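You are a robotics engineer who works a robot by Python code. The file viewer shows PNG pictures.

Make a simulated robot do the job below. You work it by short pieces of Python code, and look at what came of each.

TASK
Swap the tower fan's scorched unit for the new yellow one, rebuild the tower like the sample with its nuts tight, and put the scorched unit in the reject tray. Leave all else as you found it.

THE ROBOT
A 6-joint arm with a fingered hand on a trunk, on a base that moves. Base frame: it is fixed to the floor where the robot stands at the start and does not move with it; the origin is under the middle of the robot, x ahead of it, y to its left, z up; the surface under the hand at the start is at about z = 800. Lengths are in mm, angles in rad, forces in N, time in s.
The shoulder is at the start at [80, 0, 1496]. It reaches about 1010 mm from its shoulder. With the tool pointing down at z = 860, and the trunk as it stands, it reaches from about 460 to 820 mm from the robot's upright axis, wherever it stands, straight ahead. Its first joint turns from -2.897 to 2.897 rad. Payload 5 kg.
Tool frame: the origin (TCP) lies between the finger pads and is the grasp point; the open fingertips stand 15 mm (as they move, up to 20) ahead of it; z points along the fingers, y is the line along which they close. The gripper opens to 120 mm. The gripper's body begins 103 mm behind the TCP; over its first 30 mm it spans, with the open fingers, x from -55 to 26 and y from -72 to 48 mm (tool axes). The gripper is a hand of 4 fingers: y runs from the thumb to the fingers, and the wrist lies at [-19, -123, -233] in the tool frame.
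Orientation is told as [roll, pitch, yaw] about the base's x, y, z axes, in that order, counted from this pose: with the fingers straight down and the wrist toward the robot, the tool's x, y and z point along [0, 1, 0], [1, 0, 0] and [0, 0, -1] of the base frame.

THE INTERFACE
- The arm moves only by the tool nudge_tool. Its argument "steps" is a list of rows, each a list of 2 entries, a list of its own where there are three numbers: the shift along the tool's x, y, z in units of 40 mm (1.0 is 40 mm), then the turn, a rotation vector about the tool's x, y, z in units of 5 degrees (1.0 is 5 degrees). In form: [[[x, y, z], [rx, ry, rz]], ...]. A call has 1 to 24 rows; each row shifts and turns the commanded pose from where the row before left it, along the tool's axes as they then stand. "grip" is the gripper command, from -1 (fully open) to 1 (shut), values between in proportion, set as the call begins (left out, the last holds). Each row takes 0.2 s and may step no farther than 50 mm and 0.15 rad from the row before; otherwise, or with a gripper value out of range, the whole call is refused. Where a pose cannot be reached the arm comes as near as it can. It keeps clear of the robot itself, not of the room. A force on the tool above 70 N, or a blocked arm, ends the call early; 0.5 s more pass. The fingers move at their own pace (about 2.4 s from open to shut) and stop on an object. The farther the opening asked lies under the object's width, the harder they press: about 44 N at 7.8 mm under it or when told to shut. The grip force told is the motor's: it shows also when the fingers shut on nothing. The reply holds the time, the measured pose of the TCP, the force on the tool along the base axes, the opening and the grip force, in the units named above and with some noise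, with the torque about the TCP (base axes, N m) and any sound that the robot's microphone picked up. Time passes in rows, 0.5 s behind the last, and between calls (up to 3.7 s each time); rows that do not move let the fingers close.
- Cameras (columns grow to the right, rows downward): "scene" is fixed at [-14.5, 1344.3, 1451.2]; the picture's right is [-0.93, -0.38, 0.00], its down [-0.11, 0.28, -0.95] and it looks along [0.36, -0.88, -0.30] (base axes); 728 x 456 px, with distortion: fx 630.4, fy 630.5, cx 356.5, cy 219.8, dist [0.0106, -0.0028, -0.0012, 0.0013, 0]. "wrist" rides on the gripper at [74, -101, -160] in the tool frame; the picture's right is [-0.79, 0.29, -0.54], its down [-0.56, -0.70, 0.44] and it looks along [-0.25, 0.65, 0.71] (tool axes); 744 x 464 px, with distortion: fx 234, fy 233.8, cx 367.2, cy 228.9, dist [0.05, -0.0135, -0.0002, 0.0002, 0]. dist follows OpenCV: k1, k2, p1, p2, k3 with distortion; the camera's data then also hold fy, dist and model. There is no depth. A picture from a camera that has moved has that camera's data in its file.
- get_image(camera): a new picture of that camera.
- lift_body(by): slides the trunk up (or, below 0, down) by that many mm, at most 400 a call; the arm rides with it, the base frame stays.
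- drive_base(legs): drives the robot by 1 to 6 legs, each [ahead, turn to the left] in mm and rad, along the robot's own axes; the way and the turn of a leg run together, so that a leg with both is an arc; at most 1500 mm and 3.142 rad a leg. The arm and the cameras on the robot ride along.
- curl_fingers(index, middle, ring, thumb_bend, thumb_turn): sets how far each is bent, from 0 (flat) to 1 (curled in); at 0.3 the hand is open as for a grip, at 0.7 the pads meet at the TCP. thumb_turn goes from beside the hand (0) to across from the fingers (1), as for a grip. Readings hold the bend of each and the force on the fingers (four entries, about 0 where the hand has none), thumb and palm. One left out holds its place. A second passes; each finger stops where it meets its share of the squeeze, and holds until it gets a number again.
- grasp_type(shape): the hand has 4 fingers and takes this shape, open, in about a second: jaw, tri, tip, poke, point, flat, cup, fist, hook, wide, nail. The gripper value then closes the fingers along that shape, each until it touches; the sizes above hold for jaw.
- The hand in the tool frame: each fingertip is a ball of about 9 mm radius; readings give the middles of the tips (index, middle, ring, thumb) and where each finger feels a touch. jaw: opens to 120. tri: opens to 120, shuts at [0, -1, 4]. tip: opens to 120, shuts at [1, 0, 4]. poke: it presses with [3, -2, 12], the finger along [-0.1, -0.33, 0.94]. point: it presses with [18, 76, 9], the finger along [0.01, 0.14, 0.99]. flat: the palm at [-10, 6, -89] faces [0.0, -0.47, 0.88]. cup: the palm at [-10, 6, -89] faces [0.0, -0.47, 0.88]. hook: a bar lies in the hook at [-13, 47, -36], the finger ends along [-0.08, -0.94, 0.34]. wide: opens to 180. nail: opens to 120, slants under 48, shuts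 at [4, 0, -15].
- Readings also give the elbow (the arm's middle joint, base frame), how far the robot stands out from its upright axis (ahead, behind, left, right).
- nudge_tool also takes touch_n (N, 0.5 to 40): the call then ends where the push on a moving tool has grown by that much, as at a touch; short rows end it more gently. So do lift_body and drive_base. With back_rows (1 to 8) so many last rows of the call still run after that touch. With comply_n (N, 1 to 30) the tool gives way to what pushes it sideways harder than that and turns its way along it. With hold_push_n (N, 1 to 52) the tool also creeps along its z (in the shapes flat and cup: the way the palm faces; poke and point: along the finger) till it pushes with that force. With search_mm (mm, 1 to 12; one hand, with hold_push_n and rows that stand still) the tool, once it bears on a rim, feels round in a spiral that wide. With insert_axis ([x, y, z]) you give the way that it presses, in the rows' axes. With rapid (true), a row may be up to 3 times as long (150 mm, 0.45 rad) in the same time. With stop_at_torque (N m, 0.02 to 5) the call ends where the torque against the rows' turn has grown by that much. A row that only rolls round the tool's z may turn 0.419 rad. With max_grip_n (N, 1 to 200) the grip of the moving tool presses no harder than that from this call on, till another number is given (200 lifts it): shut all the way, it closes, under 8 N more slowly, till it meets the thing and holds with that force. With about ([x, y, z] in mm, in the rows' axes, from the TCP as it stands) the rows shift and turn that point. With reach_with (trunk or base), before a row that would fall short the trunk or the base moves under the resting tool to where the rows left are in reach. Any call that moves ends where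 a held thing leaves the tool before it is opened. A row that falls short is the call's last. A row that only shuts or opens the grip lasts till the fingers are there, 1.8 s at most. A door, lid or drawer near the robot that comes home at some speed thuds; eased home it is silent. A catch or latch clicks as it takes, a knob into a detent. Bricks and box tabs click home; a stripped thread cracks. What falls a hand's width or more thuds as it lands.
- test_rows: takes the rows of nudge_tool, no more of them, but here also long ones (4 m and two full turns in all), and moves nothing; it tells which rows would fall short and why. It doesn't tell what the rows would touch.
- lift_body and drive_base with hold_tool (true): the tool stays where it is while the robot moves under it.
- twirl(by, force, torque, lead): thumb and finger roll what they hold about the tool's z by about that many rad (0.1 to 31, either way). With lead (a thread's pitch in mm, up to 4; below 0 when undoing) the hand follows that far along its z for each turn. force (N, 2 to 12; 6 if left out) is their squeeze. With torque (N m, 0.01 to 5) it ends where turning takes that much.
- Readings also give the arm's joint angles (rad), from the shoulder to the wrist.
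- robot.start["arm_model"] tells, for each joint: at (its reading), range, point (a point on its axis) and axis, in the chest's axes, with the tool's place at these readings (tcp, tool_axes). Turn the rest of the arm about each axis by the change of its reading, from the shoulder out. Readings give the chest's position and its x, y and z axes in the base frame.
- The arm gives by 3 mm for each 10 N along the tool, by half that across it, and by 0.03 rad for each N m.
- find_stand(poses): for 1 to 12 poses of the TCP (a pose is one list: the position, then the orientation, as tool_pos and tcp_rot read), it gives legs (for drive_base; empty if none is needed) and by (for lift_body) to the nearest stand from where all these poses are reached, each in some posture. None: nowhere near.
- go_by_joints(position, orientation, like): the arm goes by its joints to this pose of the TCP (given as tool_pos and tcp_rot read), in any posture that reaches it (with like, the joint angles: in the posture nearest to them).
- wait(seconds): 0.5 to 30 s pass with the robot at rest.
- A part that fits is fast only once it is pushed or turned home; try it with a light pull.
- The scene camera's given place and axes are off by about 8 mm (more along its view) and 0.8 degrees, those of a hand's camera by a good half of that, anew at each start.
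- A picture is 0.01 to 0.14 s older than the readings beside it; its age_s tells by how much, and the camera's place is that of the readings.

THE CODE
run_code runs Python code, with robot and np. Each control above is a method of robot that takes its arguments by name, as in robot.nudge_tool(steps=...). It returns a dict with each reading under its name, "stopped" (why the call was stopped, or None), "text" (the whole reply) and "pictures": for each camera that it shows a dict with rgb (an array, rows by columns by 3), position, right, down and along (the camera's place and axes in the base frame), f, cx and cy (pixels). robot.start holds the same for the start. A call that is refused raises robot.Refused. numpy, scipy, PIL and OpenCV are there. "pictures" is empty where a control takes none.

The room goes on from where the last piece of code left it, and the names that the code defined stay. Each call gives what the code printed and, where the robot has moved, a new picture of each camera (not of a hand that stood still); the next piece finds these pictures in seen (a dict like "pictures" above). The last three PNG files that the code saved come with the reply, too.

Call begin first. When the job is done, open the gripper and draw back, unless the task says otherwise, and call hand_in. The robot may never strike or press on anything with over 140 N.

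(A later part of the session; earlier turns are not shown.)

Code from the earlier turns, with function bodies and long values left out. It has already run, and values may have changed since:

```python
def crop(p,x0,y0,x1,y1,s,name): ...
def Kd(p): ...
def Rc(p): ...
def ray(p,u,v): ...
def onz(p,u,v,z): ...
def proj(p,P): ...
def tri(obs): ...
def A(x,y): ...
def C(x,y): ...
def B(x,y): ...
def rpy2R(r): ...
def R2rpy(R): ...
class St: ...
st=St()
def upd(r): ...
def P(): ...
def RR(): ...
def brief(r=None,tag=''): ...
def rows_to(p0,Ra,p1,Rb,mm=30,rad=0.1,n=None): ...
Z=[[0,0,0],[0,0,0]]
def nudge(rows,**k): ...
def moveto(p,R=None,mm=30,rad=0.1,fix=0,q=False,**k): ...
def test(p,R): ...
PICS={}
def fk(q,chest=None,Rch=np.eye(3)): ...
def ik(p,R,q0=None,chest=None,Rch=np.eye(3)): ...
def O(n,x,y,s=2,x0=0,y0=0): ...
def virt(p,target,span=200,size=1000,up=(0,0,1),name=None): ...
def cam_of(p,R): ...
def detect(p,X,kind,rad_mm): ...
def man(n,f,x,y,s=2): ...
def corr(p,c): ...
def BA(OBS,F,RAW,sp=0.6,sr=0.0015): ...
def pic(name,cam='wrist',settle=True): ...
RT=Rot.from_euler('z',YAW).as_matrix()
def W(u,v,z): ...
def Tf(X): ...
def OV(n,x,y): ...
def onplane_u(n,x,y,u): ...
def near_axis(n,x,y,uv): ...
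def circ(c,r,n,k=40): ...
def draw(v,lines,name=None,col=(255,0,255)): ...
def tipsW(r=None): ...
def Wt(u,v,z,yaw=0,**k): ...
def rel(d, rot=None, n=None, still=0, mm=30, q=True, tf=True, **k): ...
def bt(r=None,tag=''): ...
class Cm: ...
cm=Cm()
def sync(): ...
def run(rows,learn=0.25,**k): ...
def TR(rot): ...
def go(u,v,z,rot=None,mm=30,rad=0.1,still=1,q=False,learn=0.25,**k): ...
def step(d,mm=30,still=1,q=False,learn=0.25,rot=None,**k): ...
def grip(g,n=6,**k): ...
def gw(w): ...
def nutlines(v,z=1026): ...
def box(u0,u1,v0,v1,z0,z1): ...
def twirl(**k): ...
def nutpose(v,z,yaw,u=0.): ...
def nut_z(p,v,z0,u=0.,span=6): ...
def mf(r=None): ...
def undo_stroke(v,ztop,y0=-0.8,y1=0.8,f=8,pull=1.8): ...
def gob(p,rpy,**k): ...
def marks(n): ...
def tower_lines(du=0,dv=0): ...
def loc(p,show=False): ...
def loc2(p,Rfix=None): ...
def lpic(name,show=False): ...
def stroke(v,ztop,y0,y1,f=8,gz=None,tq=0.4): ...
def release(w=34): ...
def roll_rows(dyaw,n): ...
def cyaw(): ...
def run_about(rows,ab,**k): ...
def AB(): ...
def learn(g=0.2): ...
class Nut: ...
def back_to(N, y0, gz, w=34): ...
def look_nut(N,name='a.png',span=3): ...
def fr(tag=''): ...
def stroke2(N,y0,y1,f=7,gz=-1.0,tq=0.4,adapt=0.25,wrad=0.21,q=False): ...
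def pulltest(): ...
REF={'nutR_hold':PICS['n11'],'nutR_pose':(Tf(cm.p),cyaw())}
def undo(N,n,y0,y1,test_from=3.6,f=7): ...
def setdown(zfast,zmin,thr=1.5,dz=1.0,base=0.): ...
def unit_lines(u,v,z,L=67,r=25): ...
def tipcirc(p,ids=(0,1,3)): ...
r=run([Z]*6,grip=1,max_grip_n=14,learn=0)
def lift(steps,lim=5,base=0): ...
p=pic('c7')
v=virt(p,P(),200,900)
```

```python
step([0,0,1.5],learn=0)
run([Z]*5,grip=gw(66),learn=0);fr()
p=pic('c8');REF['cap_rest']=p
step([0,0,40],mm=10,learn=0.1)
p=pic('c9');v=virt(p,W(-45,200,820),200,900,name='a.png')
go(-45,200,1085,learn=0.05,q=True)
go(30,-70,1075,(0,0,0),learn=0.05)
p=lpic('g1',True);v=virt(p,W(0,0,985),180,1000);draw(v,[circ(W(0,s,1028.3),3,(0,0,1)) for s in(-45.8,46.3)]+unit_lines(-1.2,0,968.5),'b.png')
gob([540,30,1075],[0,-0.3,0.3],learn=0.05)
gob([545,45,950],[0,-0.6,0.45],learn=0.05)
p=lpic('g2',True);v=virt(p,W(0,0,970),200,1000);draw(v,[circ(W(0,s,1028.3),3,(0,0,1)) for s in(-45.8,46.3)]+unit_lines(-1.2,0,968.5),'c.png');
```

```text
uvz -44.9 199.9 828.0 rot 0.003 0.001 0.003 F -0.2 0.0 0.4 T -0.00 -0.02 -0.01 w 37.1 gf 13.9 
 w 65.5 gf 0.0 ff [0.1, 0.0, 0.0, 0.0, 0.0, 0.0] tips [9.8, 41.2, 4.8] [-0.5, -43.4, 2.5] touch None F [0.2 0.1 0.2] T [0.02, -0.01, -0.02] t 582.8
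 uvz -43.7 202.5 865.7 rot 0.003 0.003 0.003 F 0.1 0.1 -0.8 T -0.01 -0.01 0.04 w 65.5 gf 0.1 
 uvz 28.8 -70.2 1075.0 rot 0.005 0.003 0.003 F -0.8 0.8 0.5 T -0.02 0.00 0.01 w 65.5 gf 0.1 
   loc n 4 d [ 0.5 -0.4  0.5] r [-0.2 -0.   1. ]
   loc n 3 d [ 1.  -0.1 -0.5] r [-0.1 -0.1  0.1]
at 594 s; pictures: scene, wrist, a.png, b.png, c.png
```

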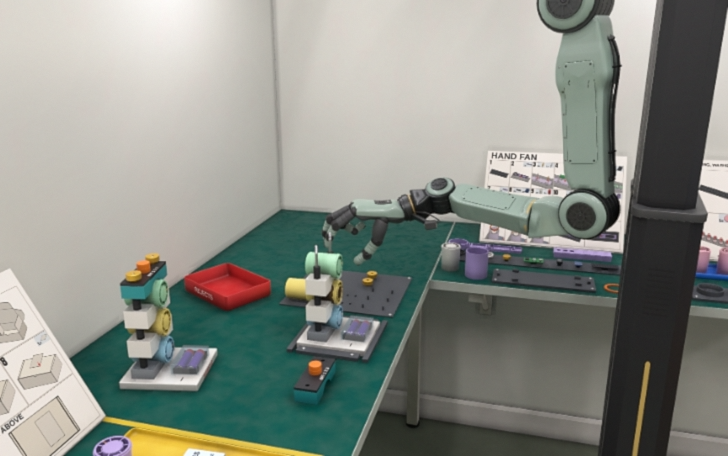

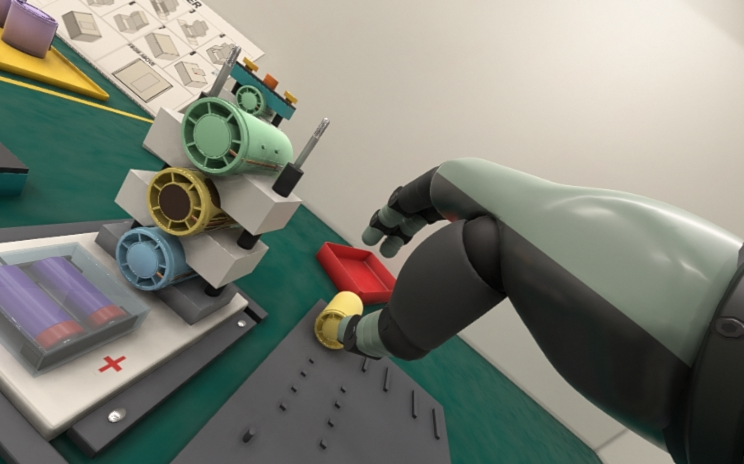

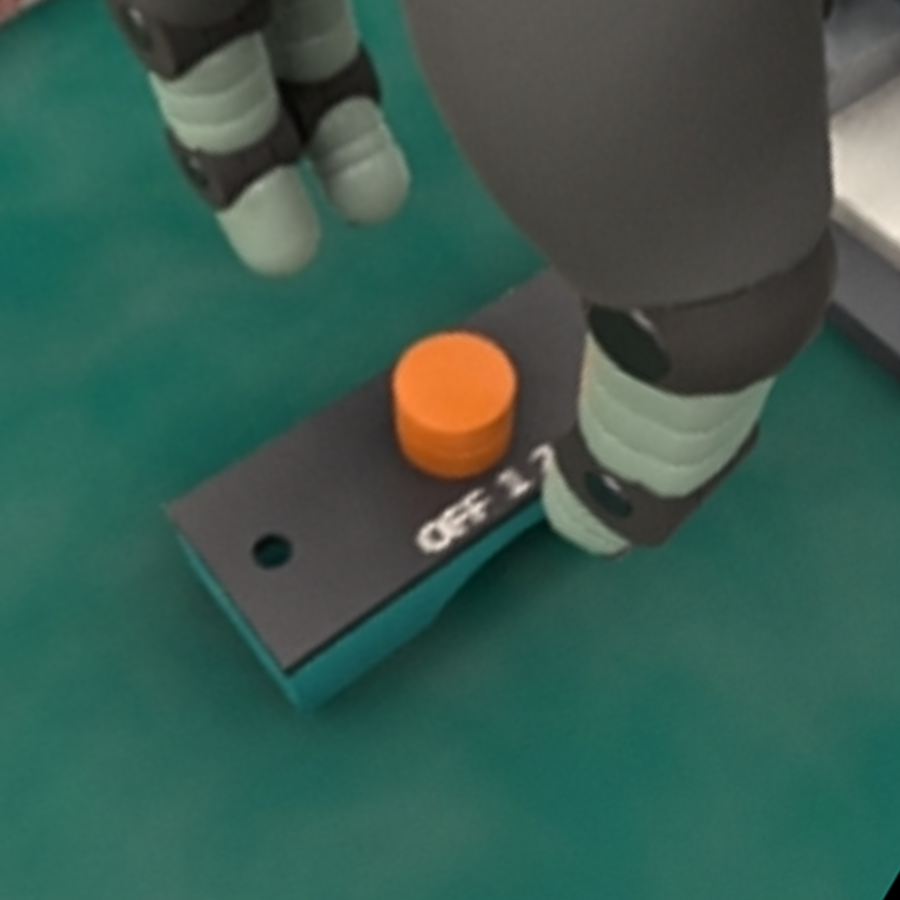

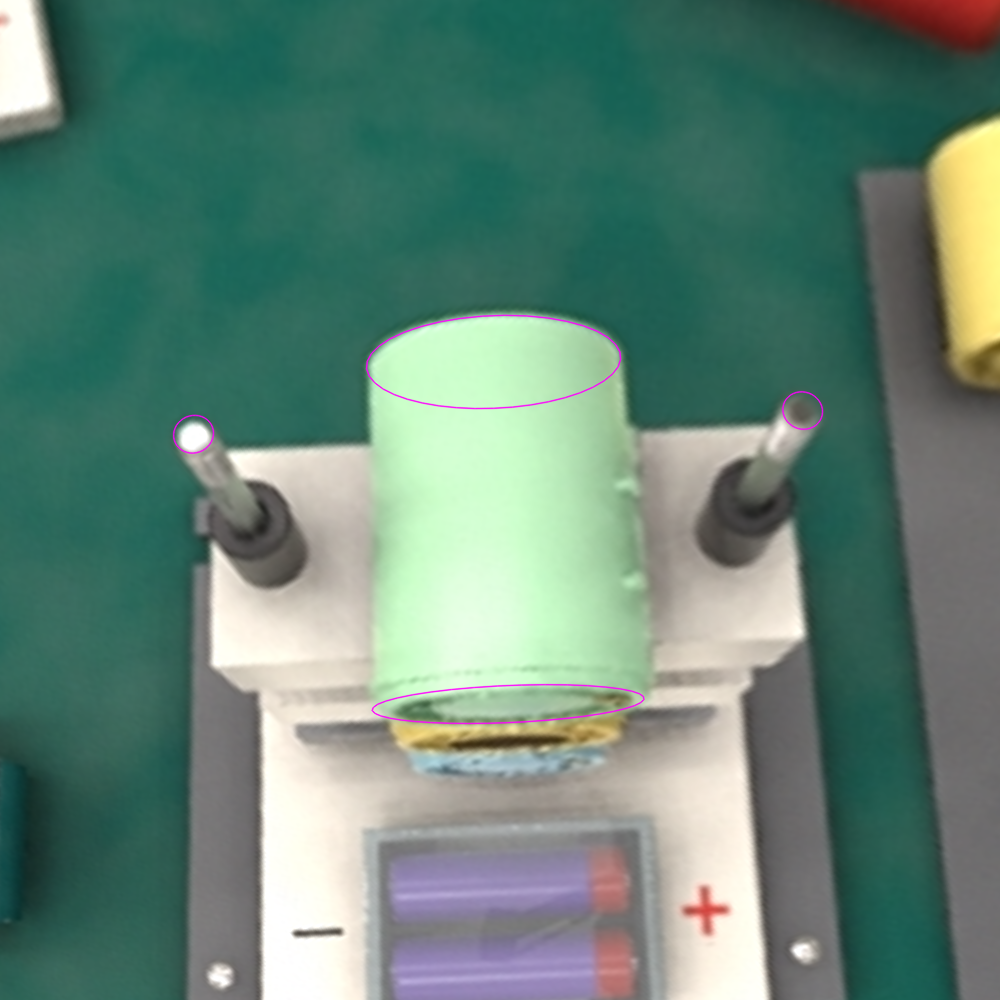

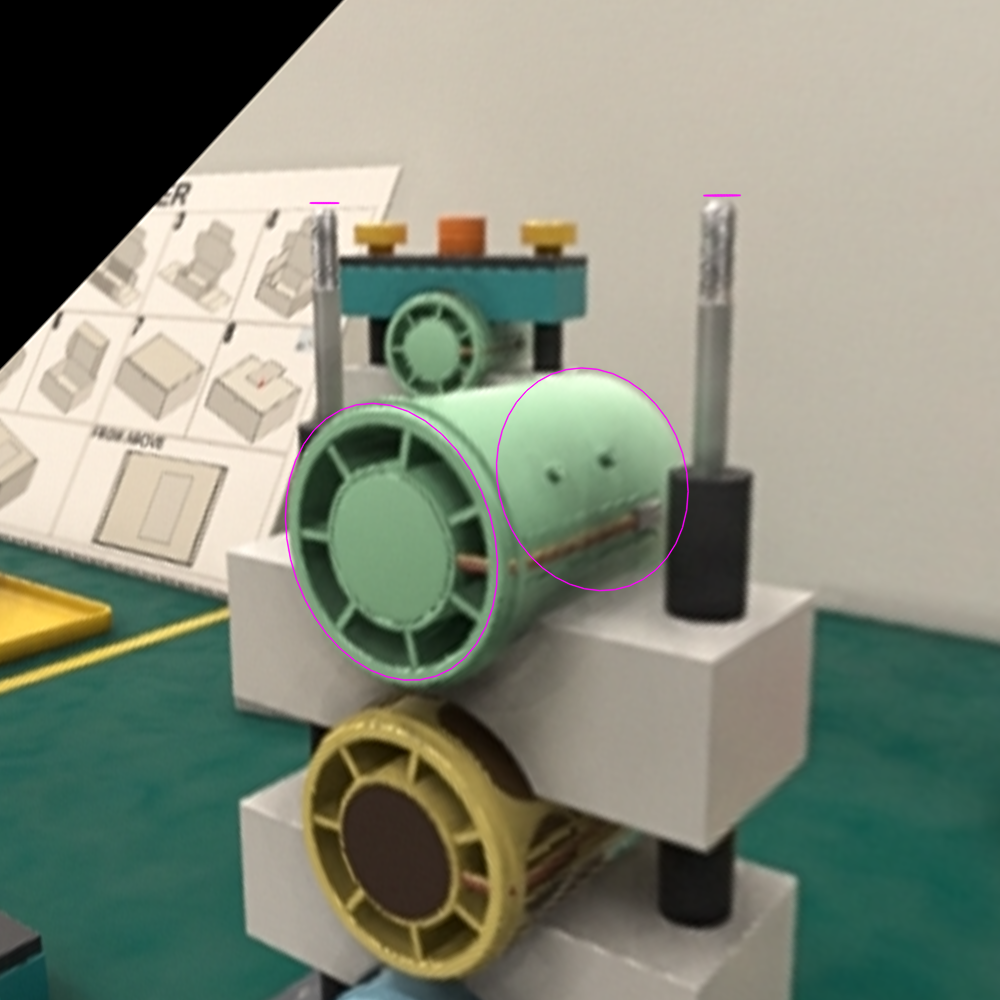

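```python
gob([540,30,1080],[0,-0.3,0.3],learn=0.05)
go(0.8,0.3,1085,(0,0,0),learn=0.05,q=True,grip=gw(90))
go(0.8,0.3,1020,(0,0,0),mm=15,learn=0.1)
go(0.8,0.3,990,(0,0,0),mm=6,touch_n=3,learn=0.15)
go(0.8,0.3,976.5,(0,0,0),mm=4,touch_n=3,learn=0.15);fr()
p=lpic('g3',True);v=virt(p,W(0,0,975),170,900);draw(v,tipcirc(p),'a.png')
r=run([Z]*7,grip=1,max_grip_n=7,learn=0);fr();print(r['fingertips']);bt()
p=lpic('g4',True);v=virt(p,W(0,0,975),170,900);draw(v,tipcirc(p),'b.png');
```

```text
uvz 1.7 -0.9 1019.7 rot 0.003 -0.001 0.003 F 0.7 0.4 -0.5 T 0.02 -0.02 0.01 w 89.4 gf 0.2 
 uvz 0.3 -1.4 990.2 rot 0.003 -0.002 0.003 F -0.1 0.8 -0.1 T -0.00 -0.01 -0.01 w 89.4 gf 0.0 
 uvz 0.3 1.5 975.9 rot 0.002 -0.002 0.003 F 0.5 0.3 -0.4 T -0.06 0.02 0.02 w 89.4 gf 0.0 
 w 89.4 gf 0.0 ff [0.0, 0.0, 0.9, 0.0, 0.0, 0.0] tips [12.0, 52.7, 5.4] [0.0, -55.6, 3.2] touch [None, None, [-43.9, 0.6, -44.1], None] F [ 0.5  0.3 -0.4] T [-0.06, 0.01, 0.02] t 601.7
   loc n 5 d [-0.1 -0.3  0.4] r [-0.3  0.   1. ]
 w 63.4 gf 6.9 ff [2.6, 3.6, 0.8, 0.0, 6.4, 0.0] tips [10.1, 39.5, 4.6] [0.4, -42.8, 4.2] touch [[11.8, 32.9, 4.4], [-12.1, 33.4, 5.5], [-43.3, 1.1, -48.7], [-0.5, -35.6, 3.6]] F [0.3 0.9 0.3] T [-0.01, 0.05, 0.05] t 604.8
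[[10.1, 39.5, 4.6], [-11.1, 39.9, 5.3], [-32.6, -7.6, -76.3], [0.4, -42.8, 4.2]]
 uvz 0.3 1.5 975.8 rot 0.003 -0.001 0.003 F 0.1 0.9 0.4 T -0.00 0.05 0.05 w 63.4 gf 6.9 
   loc n 5 d [-0.1 -0.3  0.4] r [-0.3  0.1  0.5]
at 605 s; pictures: scene, wrist, a.png, b.png
```

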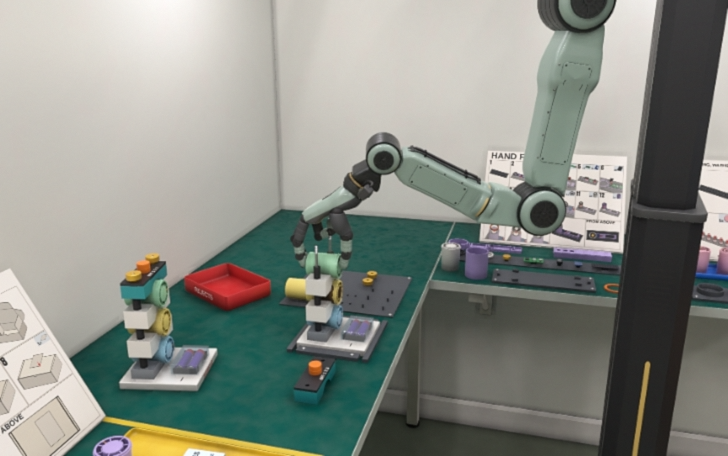

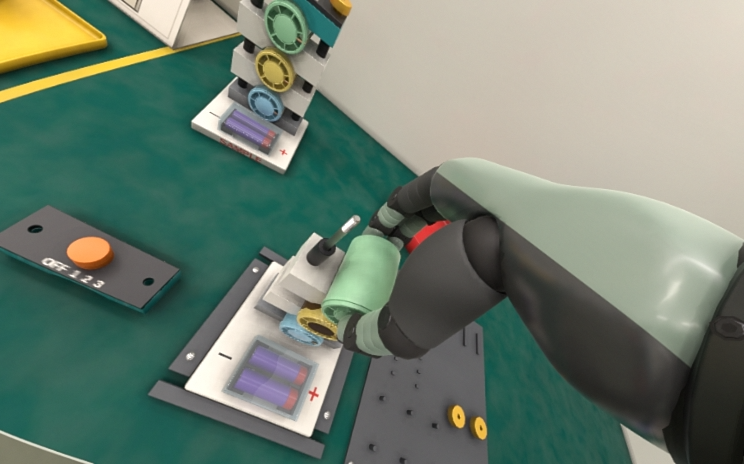

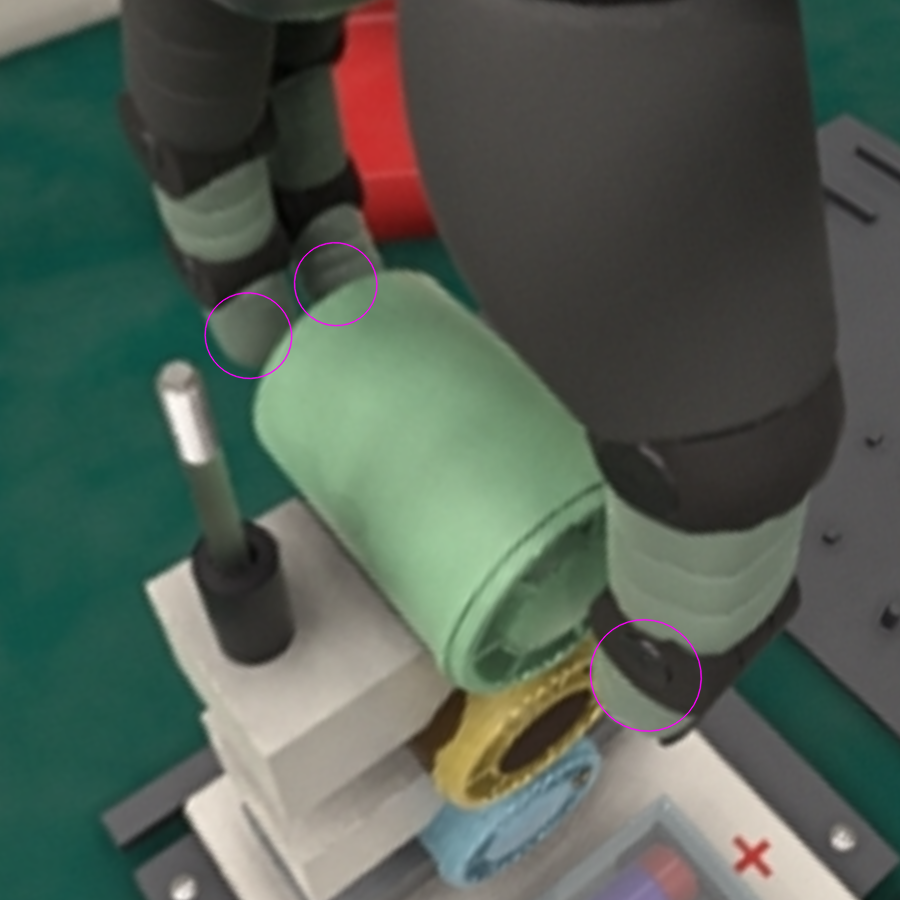

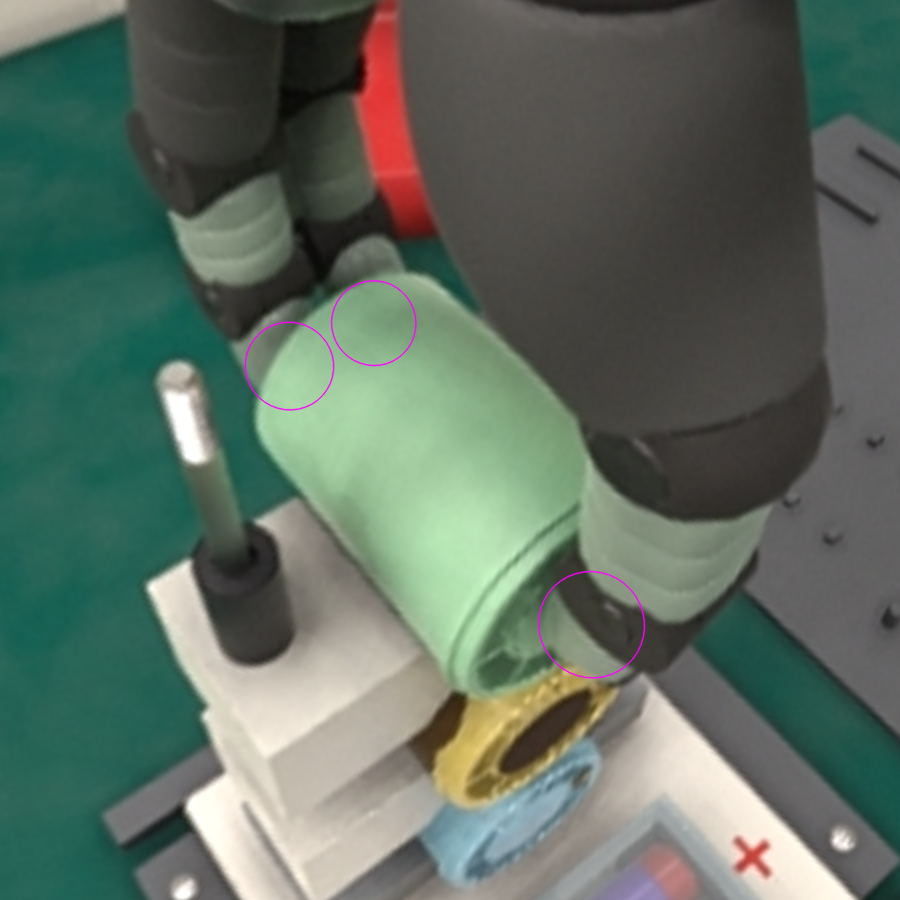

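```python
r=run([Z]*4,grip=1,max_grip_n=12,learn=0);fr()
REF['green_grip']=(PICS['g4'],Tf(cm.p),Tf(P()),Tf(fk(st.r['joint angles'])[0]));print(REF['green_grip'][1:])
ok=lift([4])
step([0,2,4],learn=0);fr()
ok=ok and lift([12,25])
step([0,-2,25],learn=0.1);step([0,0,35],learn=0.1);fr()
p=lpic('g5',True);v=virt(p,W(0,0,1000),250,900);draw(v,tipcirc(p),'b.png');REF['green_hold']=p
```

```text
w 61.7 gf 12.2 ff [5.8, 6.6, 0.5, 0.1, 12.3, 0.0] tips [10.1, 39.5, 4.6] [-0.1, -42.1, 4.0] touch [[10.8, 33.0, 5.5], [-11.0, 32.9, 5.7], [-43.5, 1.6, -49.7], [-0.2, -34.6, 4.2]] F [0.  0.7 0.2] T [-0.01, 0.01, 0.0] t 606.2
(array([  0.7,   0.5, 976.4]), array([  0.2,   1.3, 975.6]), array([  0. ,   1.8, 977.3]))
z 980.4 [  0.4   0.4 980.4] F [-0.1 -0.2 -0.4] T [-2.  0. -1.] w 61.7 
 uvz 1.7 2.9 985.8 rot 0.003 -0.002 0.003 F 0.8 0.3 0.6 T 0.01 -0.03 -0.05 w 61.7 gf 11.7 
 w 61.7 gf 11.7 ff [5.9, 6.6, 0.1, 0.0, 12.3, 0.0] tips [10.1, 39.5, 4.6] [-0.1, -42.1, 4.0] touch [[11.1, 33.0, 4.9], [-11.3, 33.7, 5.7], None, [-0.5, -35.4, 4.3]] F [0.8 0.3 0.6] T [0.01, -0.03, -0.05] t 607.9
z 996.4 [  0.8   3.6 996.4] F [ 0.1 -0.1 -0.6] T [-2.  4.  4.] w 61.6 
z 1021.4 [   1.9    2.7 1020.1] F [-0.1 -0.1 -0.2] T [-2.  1.  0.] w 61.6 
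 uvz 0.6 1.5 1045.5 rot 0.003 -0.002 0.003 F 0.1 0.4 0.1 T -0.06 -0.02 -0.02 w 61.6 gf 12.3 
 uvz 0.7 1.1 1082.5 rot 0.003 -0.004 0.003 F 0.5 0.6 0.3 T 0.00 0.03 0.02 w 61.1 gf 12.0 
 w 61.1 gf 12.0 ff [5.4, 6.5, 0.1, 0.0, 11.9, 0.0] tips [11.4, 39.5, 5.5] [1.5, -41.4, 2.7] touch [[12.1, 32.2, 4.8], [-12.6, 33.1, 5.6], None, [0.4, -34.3, 3.1]] F [0.5 0.6 0.3] T [0.0, 0.03, 0.02] t 613.7
   loc n 6 d [ 0.5 -0.9  0.7] r [-0.2 -0.4  0.4]
at 614 s; pictures: scene, wrist, b.png
```

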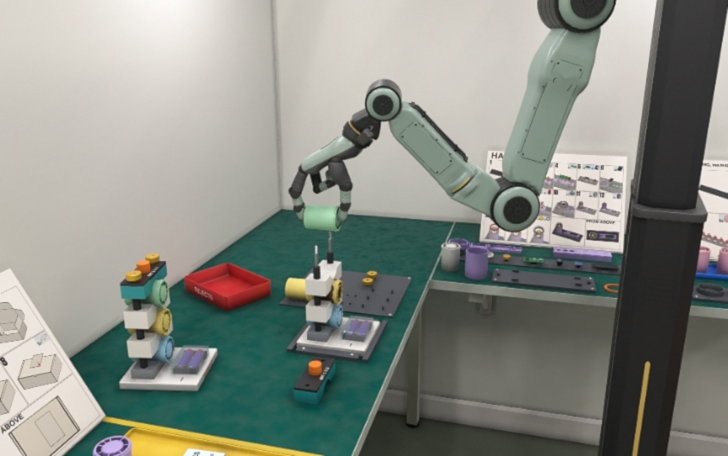

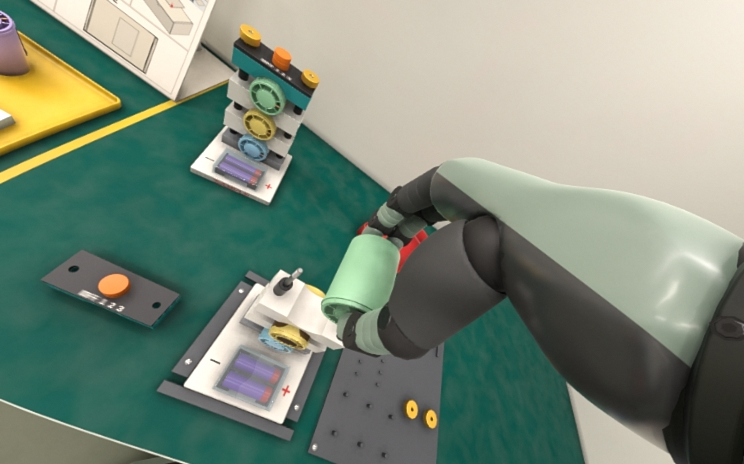

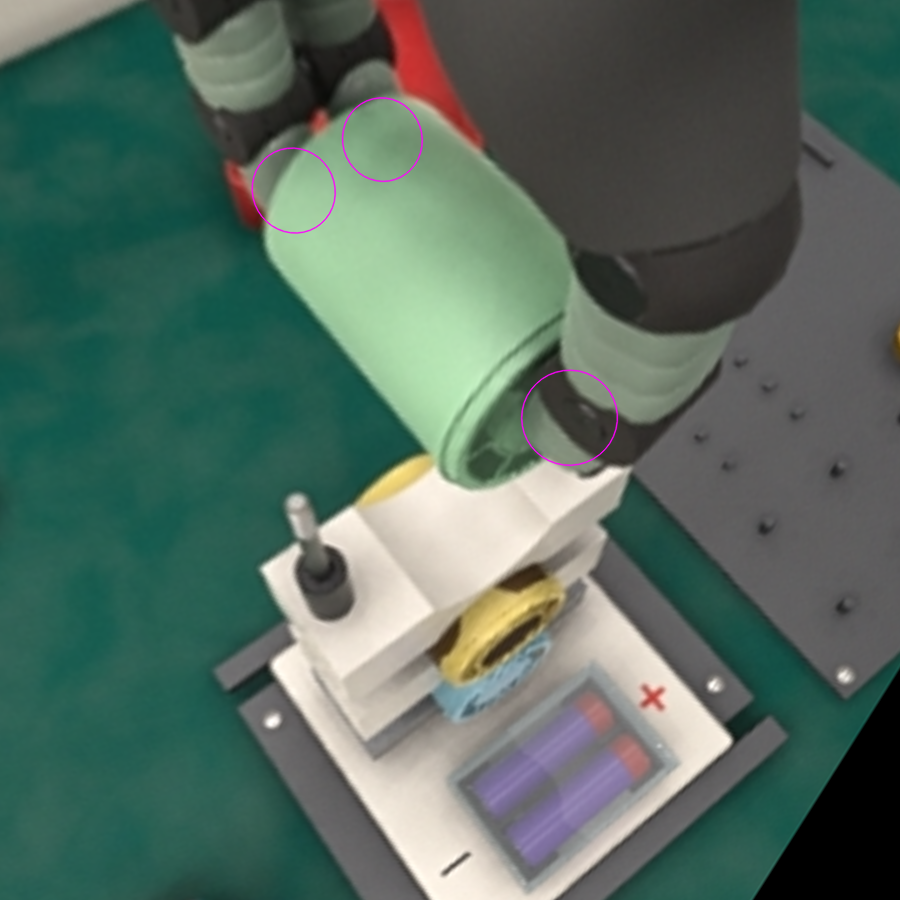

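```python
go(118,-250,1082,(0,0,0),mm=25,learn=0.05,q=True)
go(118,-250,890,(0,0,0),mm=25,learn=0.05)
p=pic('g6');v=virt(p,W(116,-230,830),220,900);draw(v,[np.array([W(96,s,806),W(136,s,806)]) for s in(-232,-269,-317,-353)],'a.png')
setdown(846,832,thr=1.5,base=-0.3);fr()
p=pic('g7');v=virt(p,W(116,-230,830),220,900);draw(v,[np.array([W(96,s,806),W(136,s,806)]) for s in(-232,-269,-317,-353)],'b.png');
```

```text
uvz 118.7 -249.5 888.3 rot 0.003 -0.001 0.003 F 0.5 -0.6 -0.7 T 0.01 0.03 -0.01 w 61.3 gf 11.6 
 uvz 119.7 -247.8 846.1 rot 0.005 -0.001 0.003 F 0.3 0.5 -0.2 T 0.01 -0.00 -0.01 w 61.3 gf 12.4 
down uvz 119.5 -249.2 839.5 rot 0.003 -0.001 0.003 F 0.3 0.9 2.5 T 0.02 0.08 0.02 w 61.3 gf 12.1 
  cmd [ 118.1 -249.9  839. ] [-0.2  0.3  3.4]
 w 61.3 gf 12.1 ff [5.9, 6.8, 0.0, 0.1, 12.8, 0.1] tips [12.4, 38.6, 5.2] [0.9, -42.9, 3.8] touch [[10.8, 32.7, 4.8], [-11.1, 32.8, 5.0], None, [-0.4, -35.5, 5.0]] F [-0.2  0.3  3.4] T [0.01, 0.08, 0.02] t 625.8
at 626 s; pictures: scene, wrist, a.png, b.png
```

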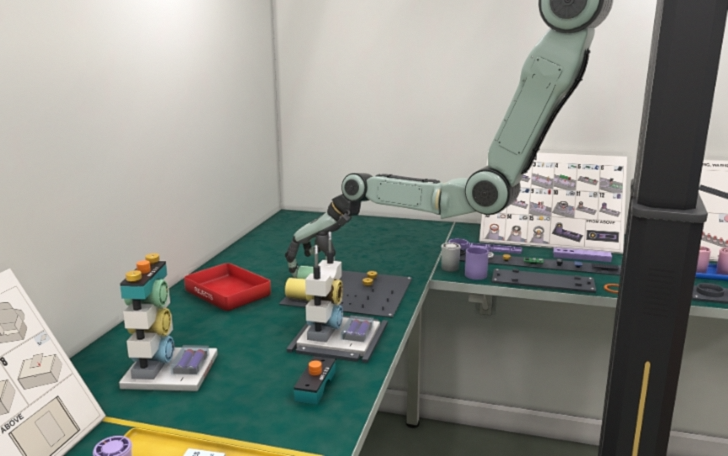

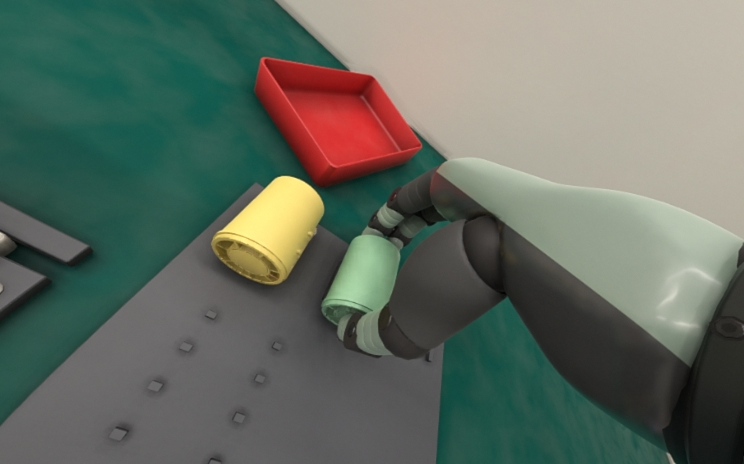

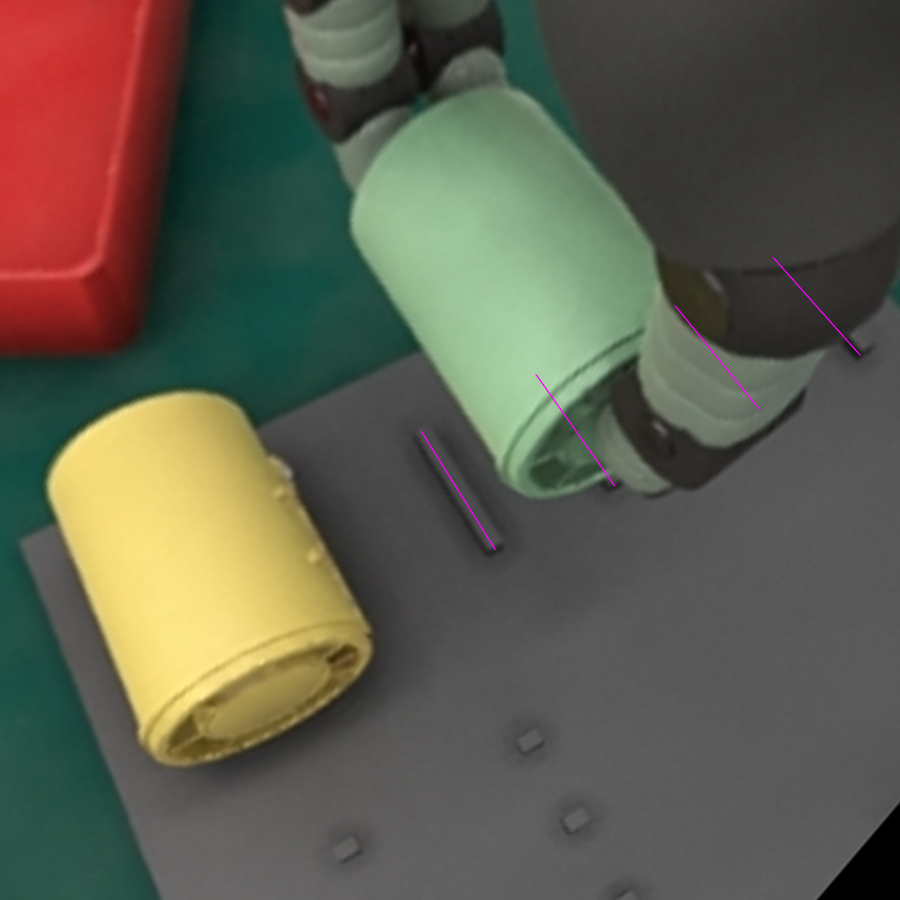

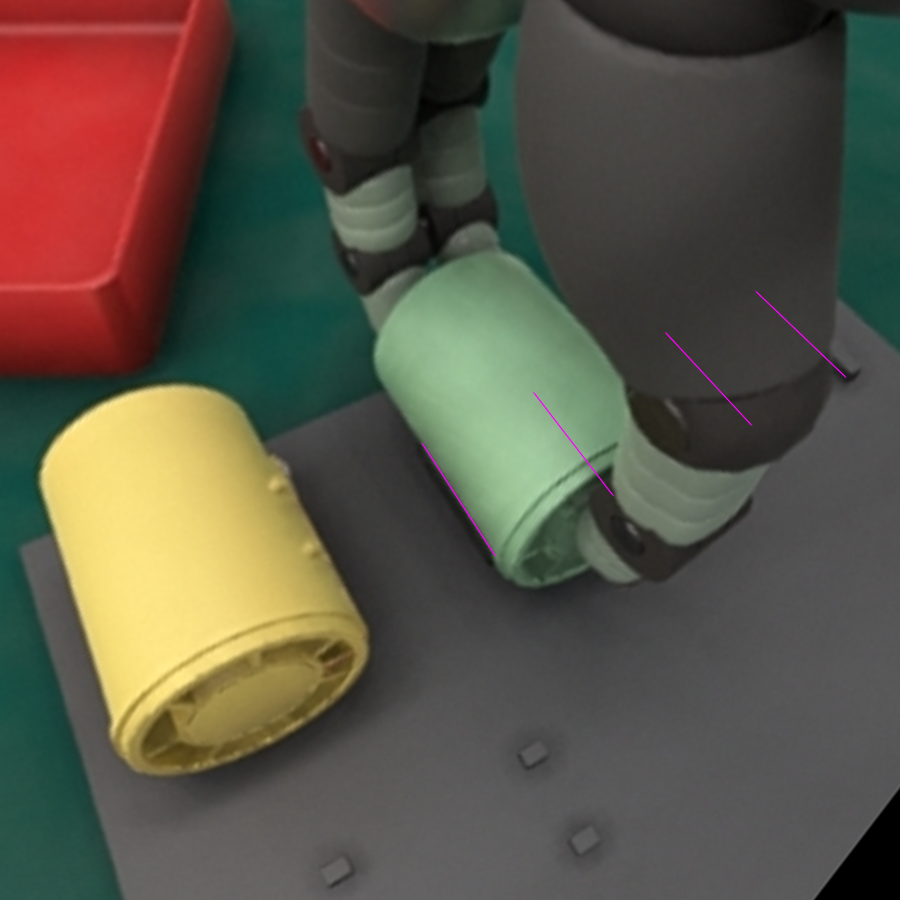

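```python
step([0,0,0.7],learn=0);REF['green_down']=(Tf(cm.p),Tf(P()),Tf(fk(st.r['joint angles'])[0]))
run([Z]*6,grip=gw(90),learn=0);fr()
step([0,0,50],mm=10,learn=0.1)
p=pic('g8');v=virt(p,W(116,-230,830),220,900);draw(v,unit_lines(116,-250.5,830.5)+unit_lines(115.5,-165,830.5),'a.png')
go(10,-250,900,(0,0,0),learn=0.05,q=True)
p=lpic('pg1',True);v=virt(p,W(-70,-180,810),160,900);draw(v,[circ(W(a,b,810.7),3,(0,0,1)) for a in(-45,-95) for b in(-154.5,-204.7,-254.8)],'b.png')
go(10,-250,1075,(0,0,0),learn=0.05,q=True)
go(20,-70,1060,(0,0,0),learn=0.05)
r=upd(robot.grasp_type(shape='tip'));run([Z]*6,grip=gw(28),learn=0.1)
def sleeve_lines(u,v,z0=955,z1=981): return [circ(W(u,v,z),7,(0,0,1)) for z in(z0,z1)]
p=lpic('sl0',True);v=virt(p,W(0,0,965),160,1000);draw(v,sleeve_lines(0,-45.8)+sleeve_lines(0,46.3),'c.png');
```

```text
uvz 118.7 -249.4 839.8 rot 0.003 -0.001 0.003 F 0.6 0.6 0.7 T -0.02 0.06 0.04 w 61.3 gf 12.0 
 w 91.5 gf 0.1 ff [0.0, 0.0, 0.0, 0.0, 0.1, 0.1] tips [11.8, 55.0, 4.8] [0.0, -56.3, 4.1] touch None F [0.2 0.1 0.2] T [0.04, 0.0, -0.01] t 629.2
 uvz 119.2 -248.6 889.4 rot 0.003 -0.002 0.003 F 0.2 0.1 0.1 T -0.02 -0.02 0.02 w 91.5 gf 0.1 
   loc n 3 d [ 0.2  0.6 -0. ] r [ 0.1  0.1 -0.1]
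 uvz 21.5 -69.4 1059.8 rot 0.002 -0.002 0.003 F -0.1 0.5 0.3 T 0.03 -0.01 0.01 w 91.5 gf 0.1 
   loc n 5 d [-0.3 -0.5  0.7] r [-0.3  0.3  0.2]
at 641 s; pictures: scene, wrist, a.png, b.png, c.png
```

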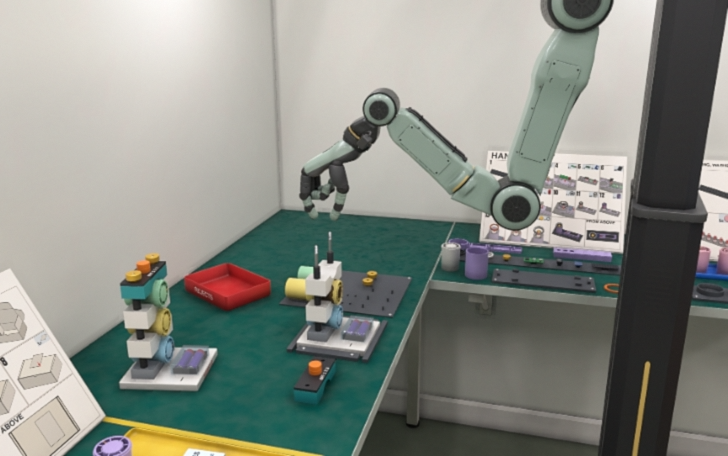

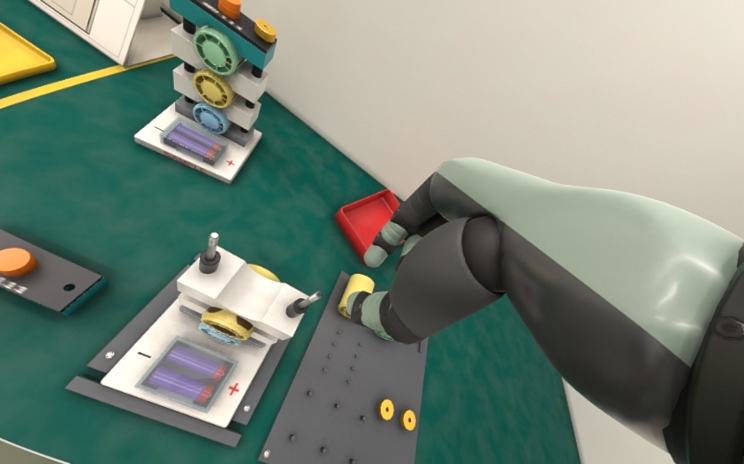

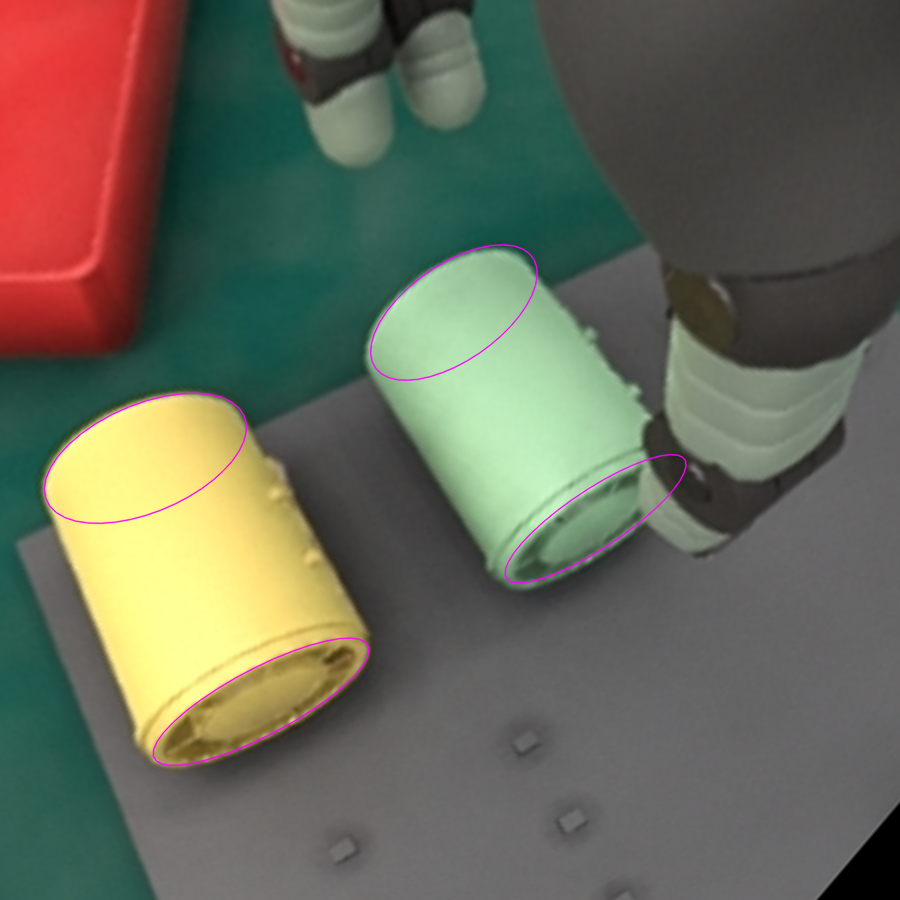

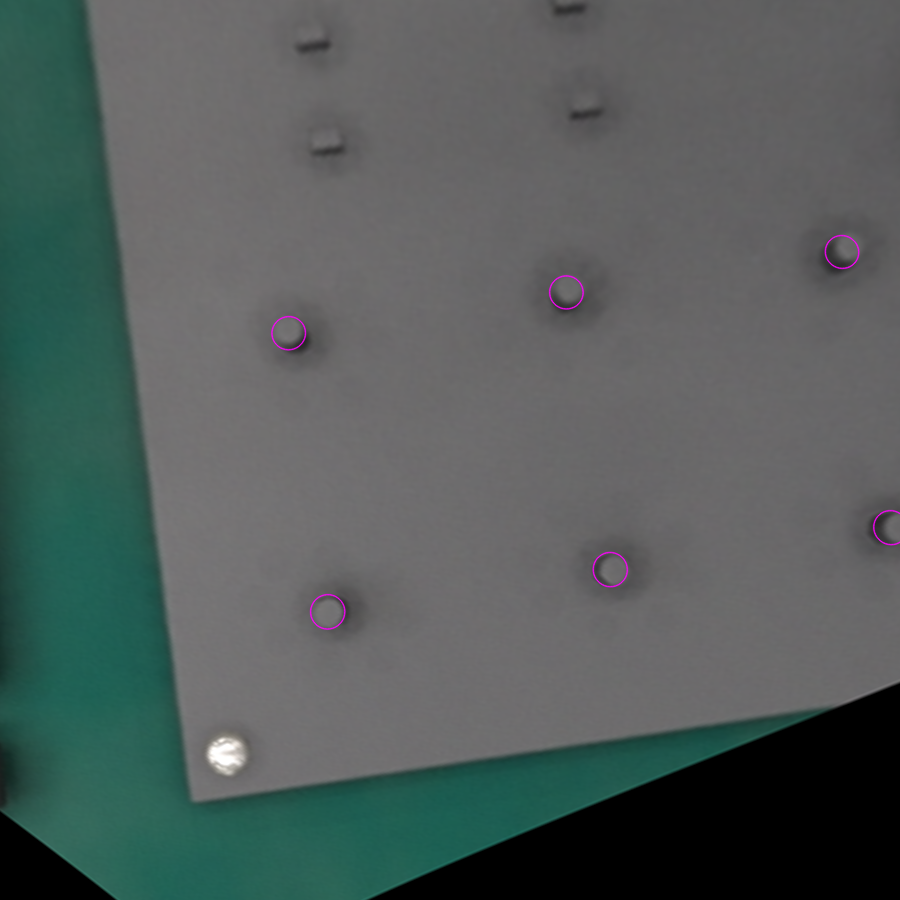

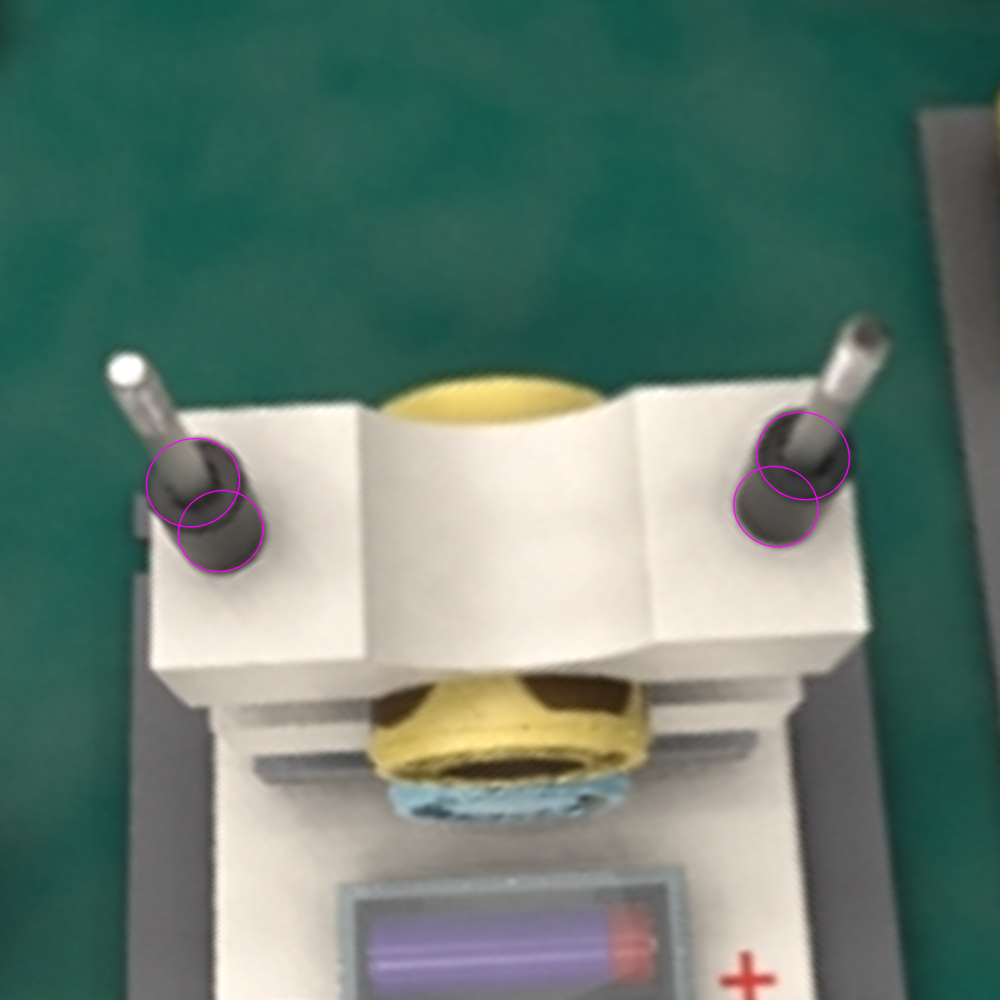

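```python
def tipcirc(p,ids=None):
    ids=ids or ((0,3) if st.r['shape']=='tip' else (0,1,3))
    return [circ(c,9,c-p['position']) for c in tipsW()[list(ids)]]
def FKp(): return Tf(fk(st.r['joint angles'])[0])
go(*nutpose(-45.7,1055,0,1.0),mm=12,learn=0.1)
go(*nutpose(-45.7,1000,0,1.0),mm=8,touch_n=3,learn=0.15)
go(*nutpose(-45.7,980.5,0,1.0),mm=4,touch_n=3,learn=0.15);fr()
r=run([Z]*6,grip=1,max_grip_n=6,learn=0);fr();bt();print(FKp())
p=lpic('sl1',True);v=virt(p,W(0,-45,980),110,900);draw(v,tipcirc(p)+sleeve_lines(0,-45.8),'a.png');
```

```text
uvz 2.3 -45.7 1054.6 rot 0.002 -0.002 0.001 F -0.3 0.5 -0.7 T -0.02 -0.01 0.00 w 28.8 gf 0.0 
 uvz 2.5 -47.5 999.0 rot 0.003 -0.001 0.003 F -0.1 -0.3 1.4 T -0.02 -0.01 -0.03 w 28.8 gf 0.0 
 uvz 0.2 -46.5 980.2 rot 0.003 -0.001 0.003 F -0.2 0.4 -0.7 T -0.01 -0.03 -0.02 w 28.8 gf 0.0 
 w 28.8 gf 0.0 ff [0.0, 0.1, 0.0, 0.1, 0.1, 0.0] tips [0.4, 22.7, 4.4] [0.8, -24.0, 3.1] touch None F [-0.2  0.4 -0.7] T [-0.01, -0.03, -0.02] t 646.4
 w 12.9 gf 5.9 ff [4.4, 0.1, 0.0, 0.0, 5.5, 0.0] tips [2.3, 14.2, 4.4] [0.4, -14.8, 3.4] touch [[3.8, 7.8, 3.5], None, None, [0.4, -6.9, 3.5]] F [-0.5 -0.  -0.2] T [0.02, 0.01, -0.02] t 649.0
 uvz 0.1 -46.7 980.5 rot 0.003 -0.002 0.003 F -0.5 -0.7 0.8 T 0.02 0.01 -0.02 w 12.9 gf 5.9 
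[  0.9 -48.3 979.7]
   loc n 6 d [ 0.1 -0.4 -0.2] r [-0.2  0.1  0.1]
at 650 s; pictures: scene, wrist, a.png
```

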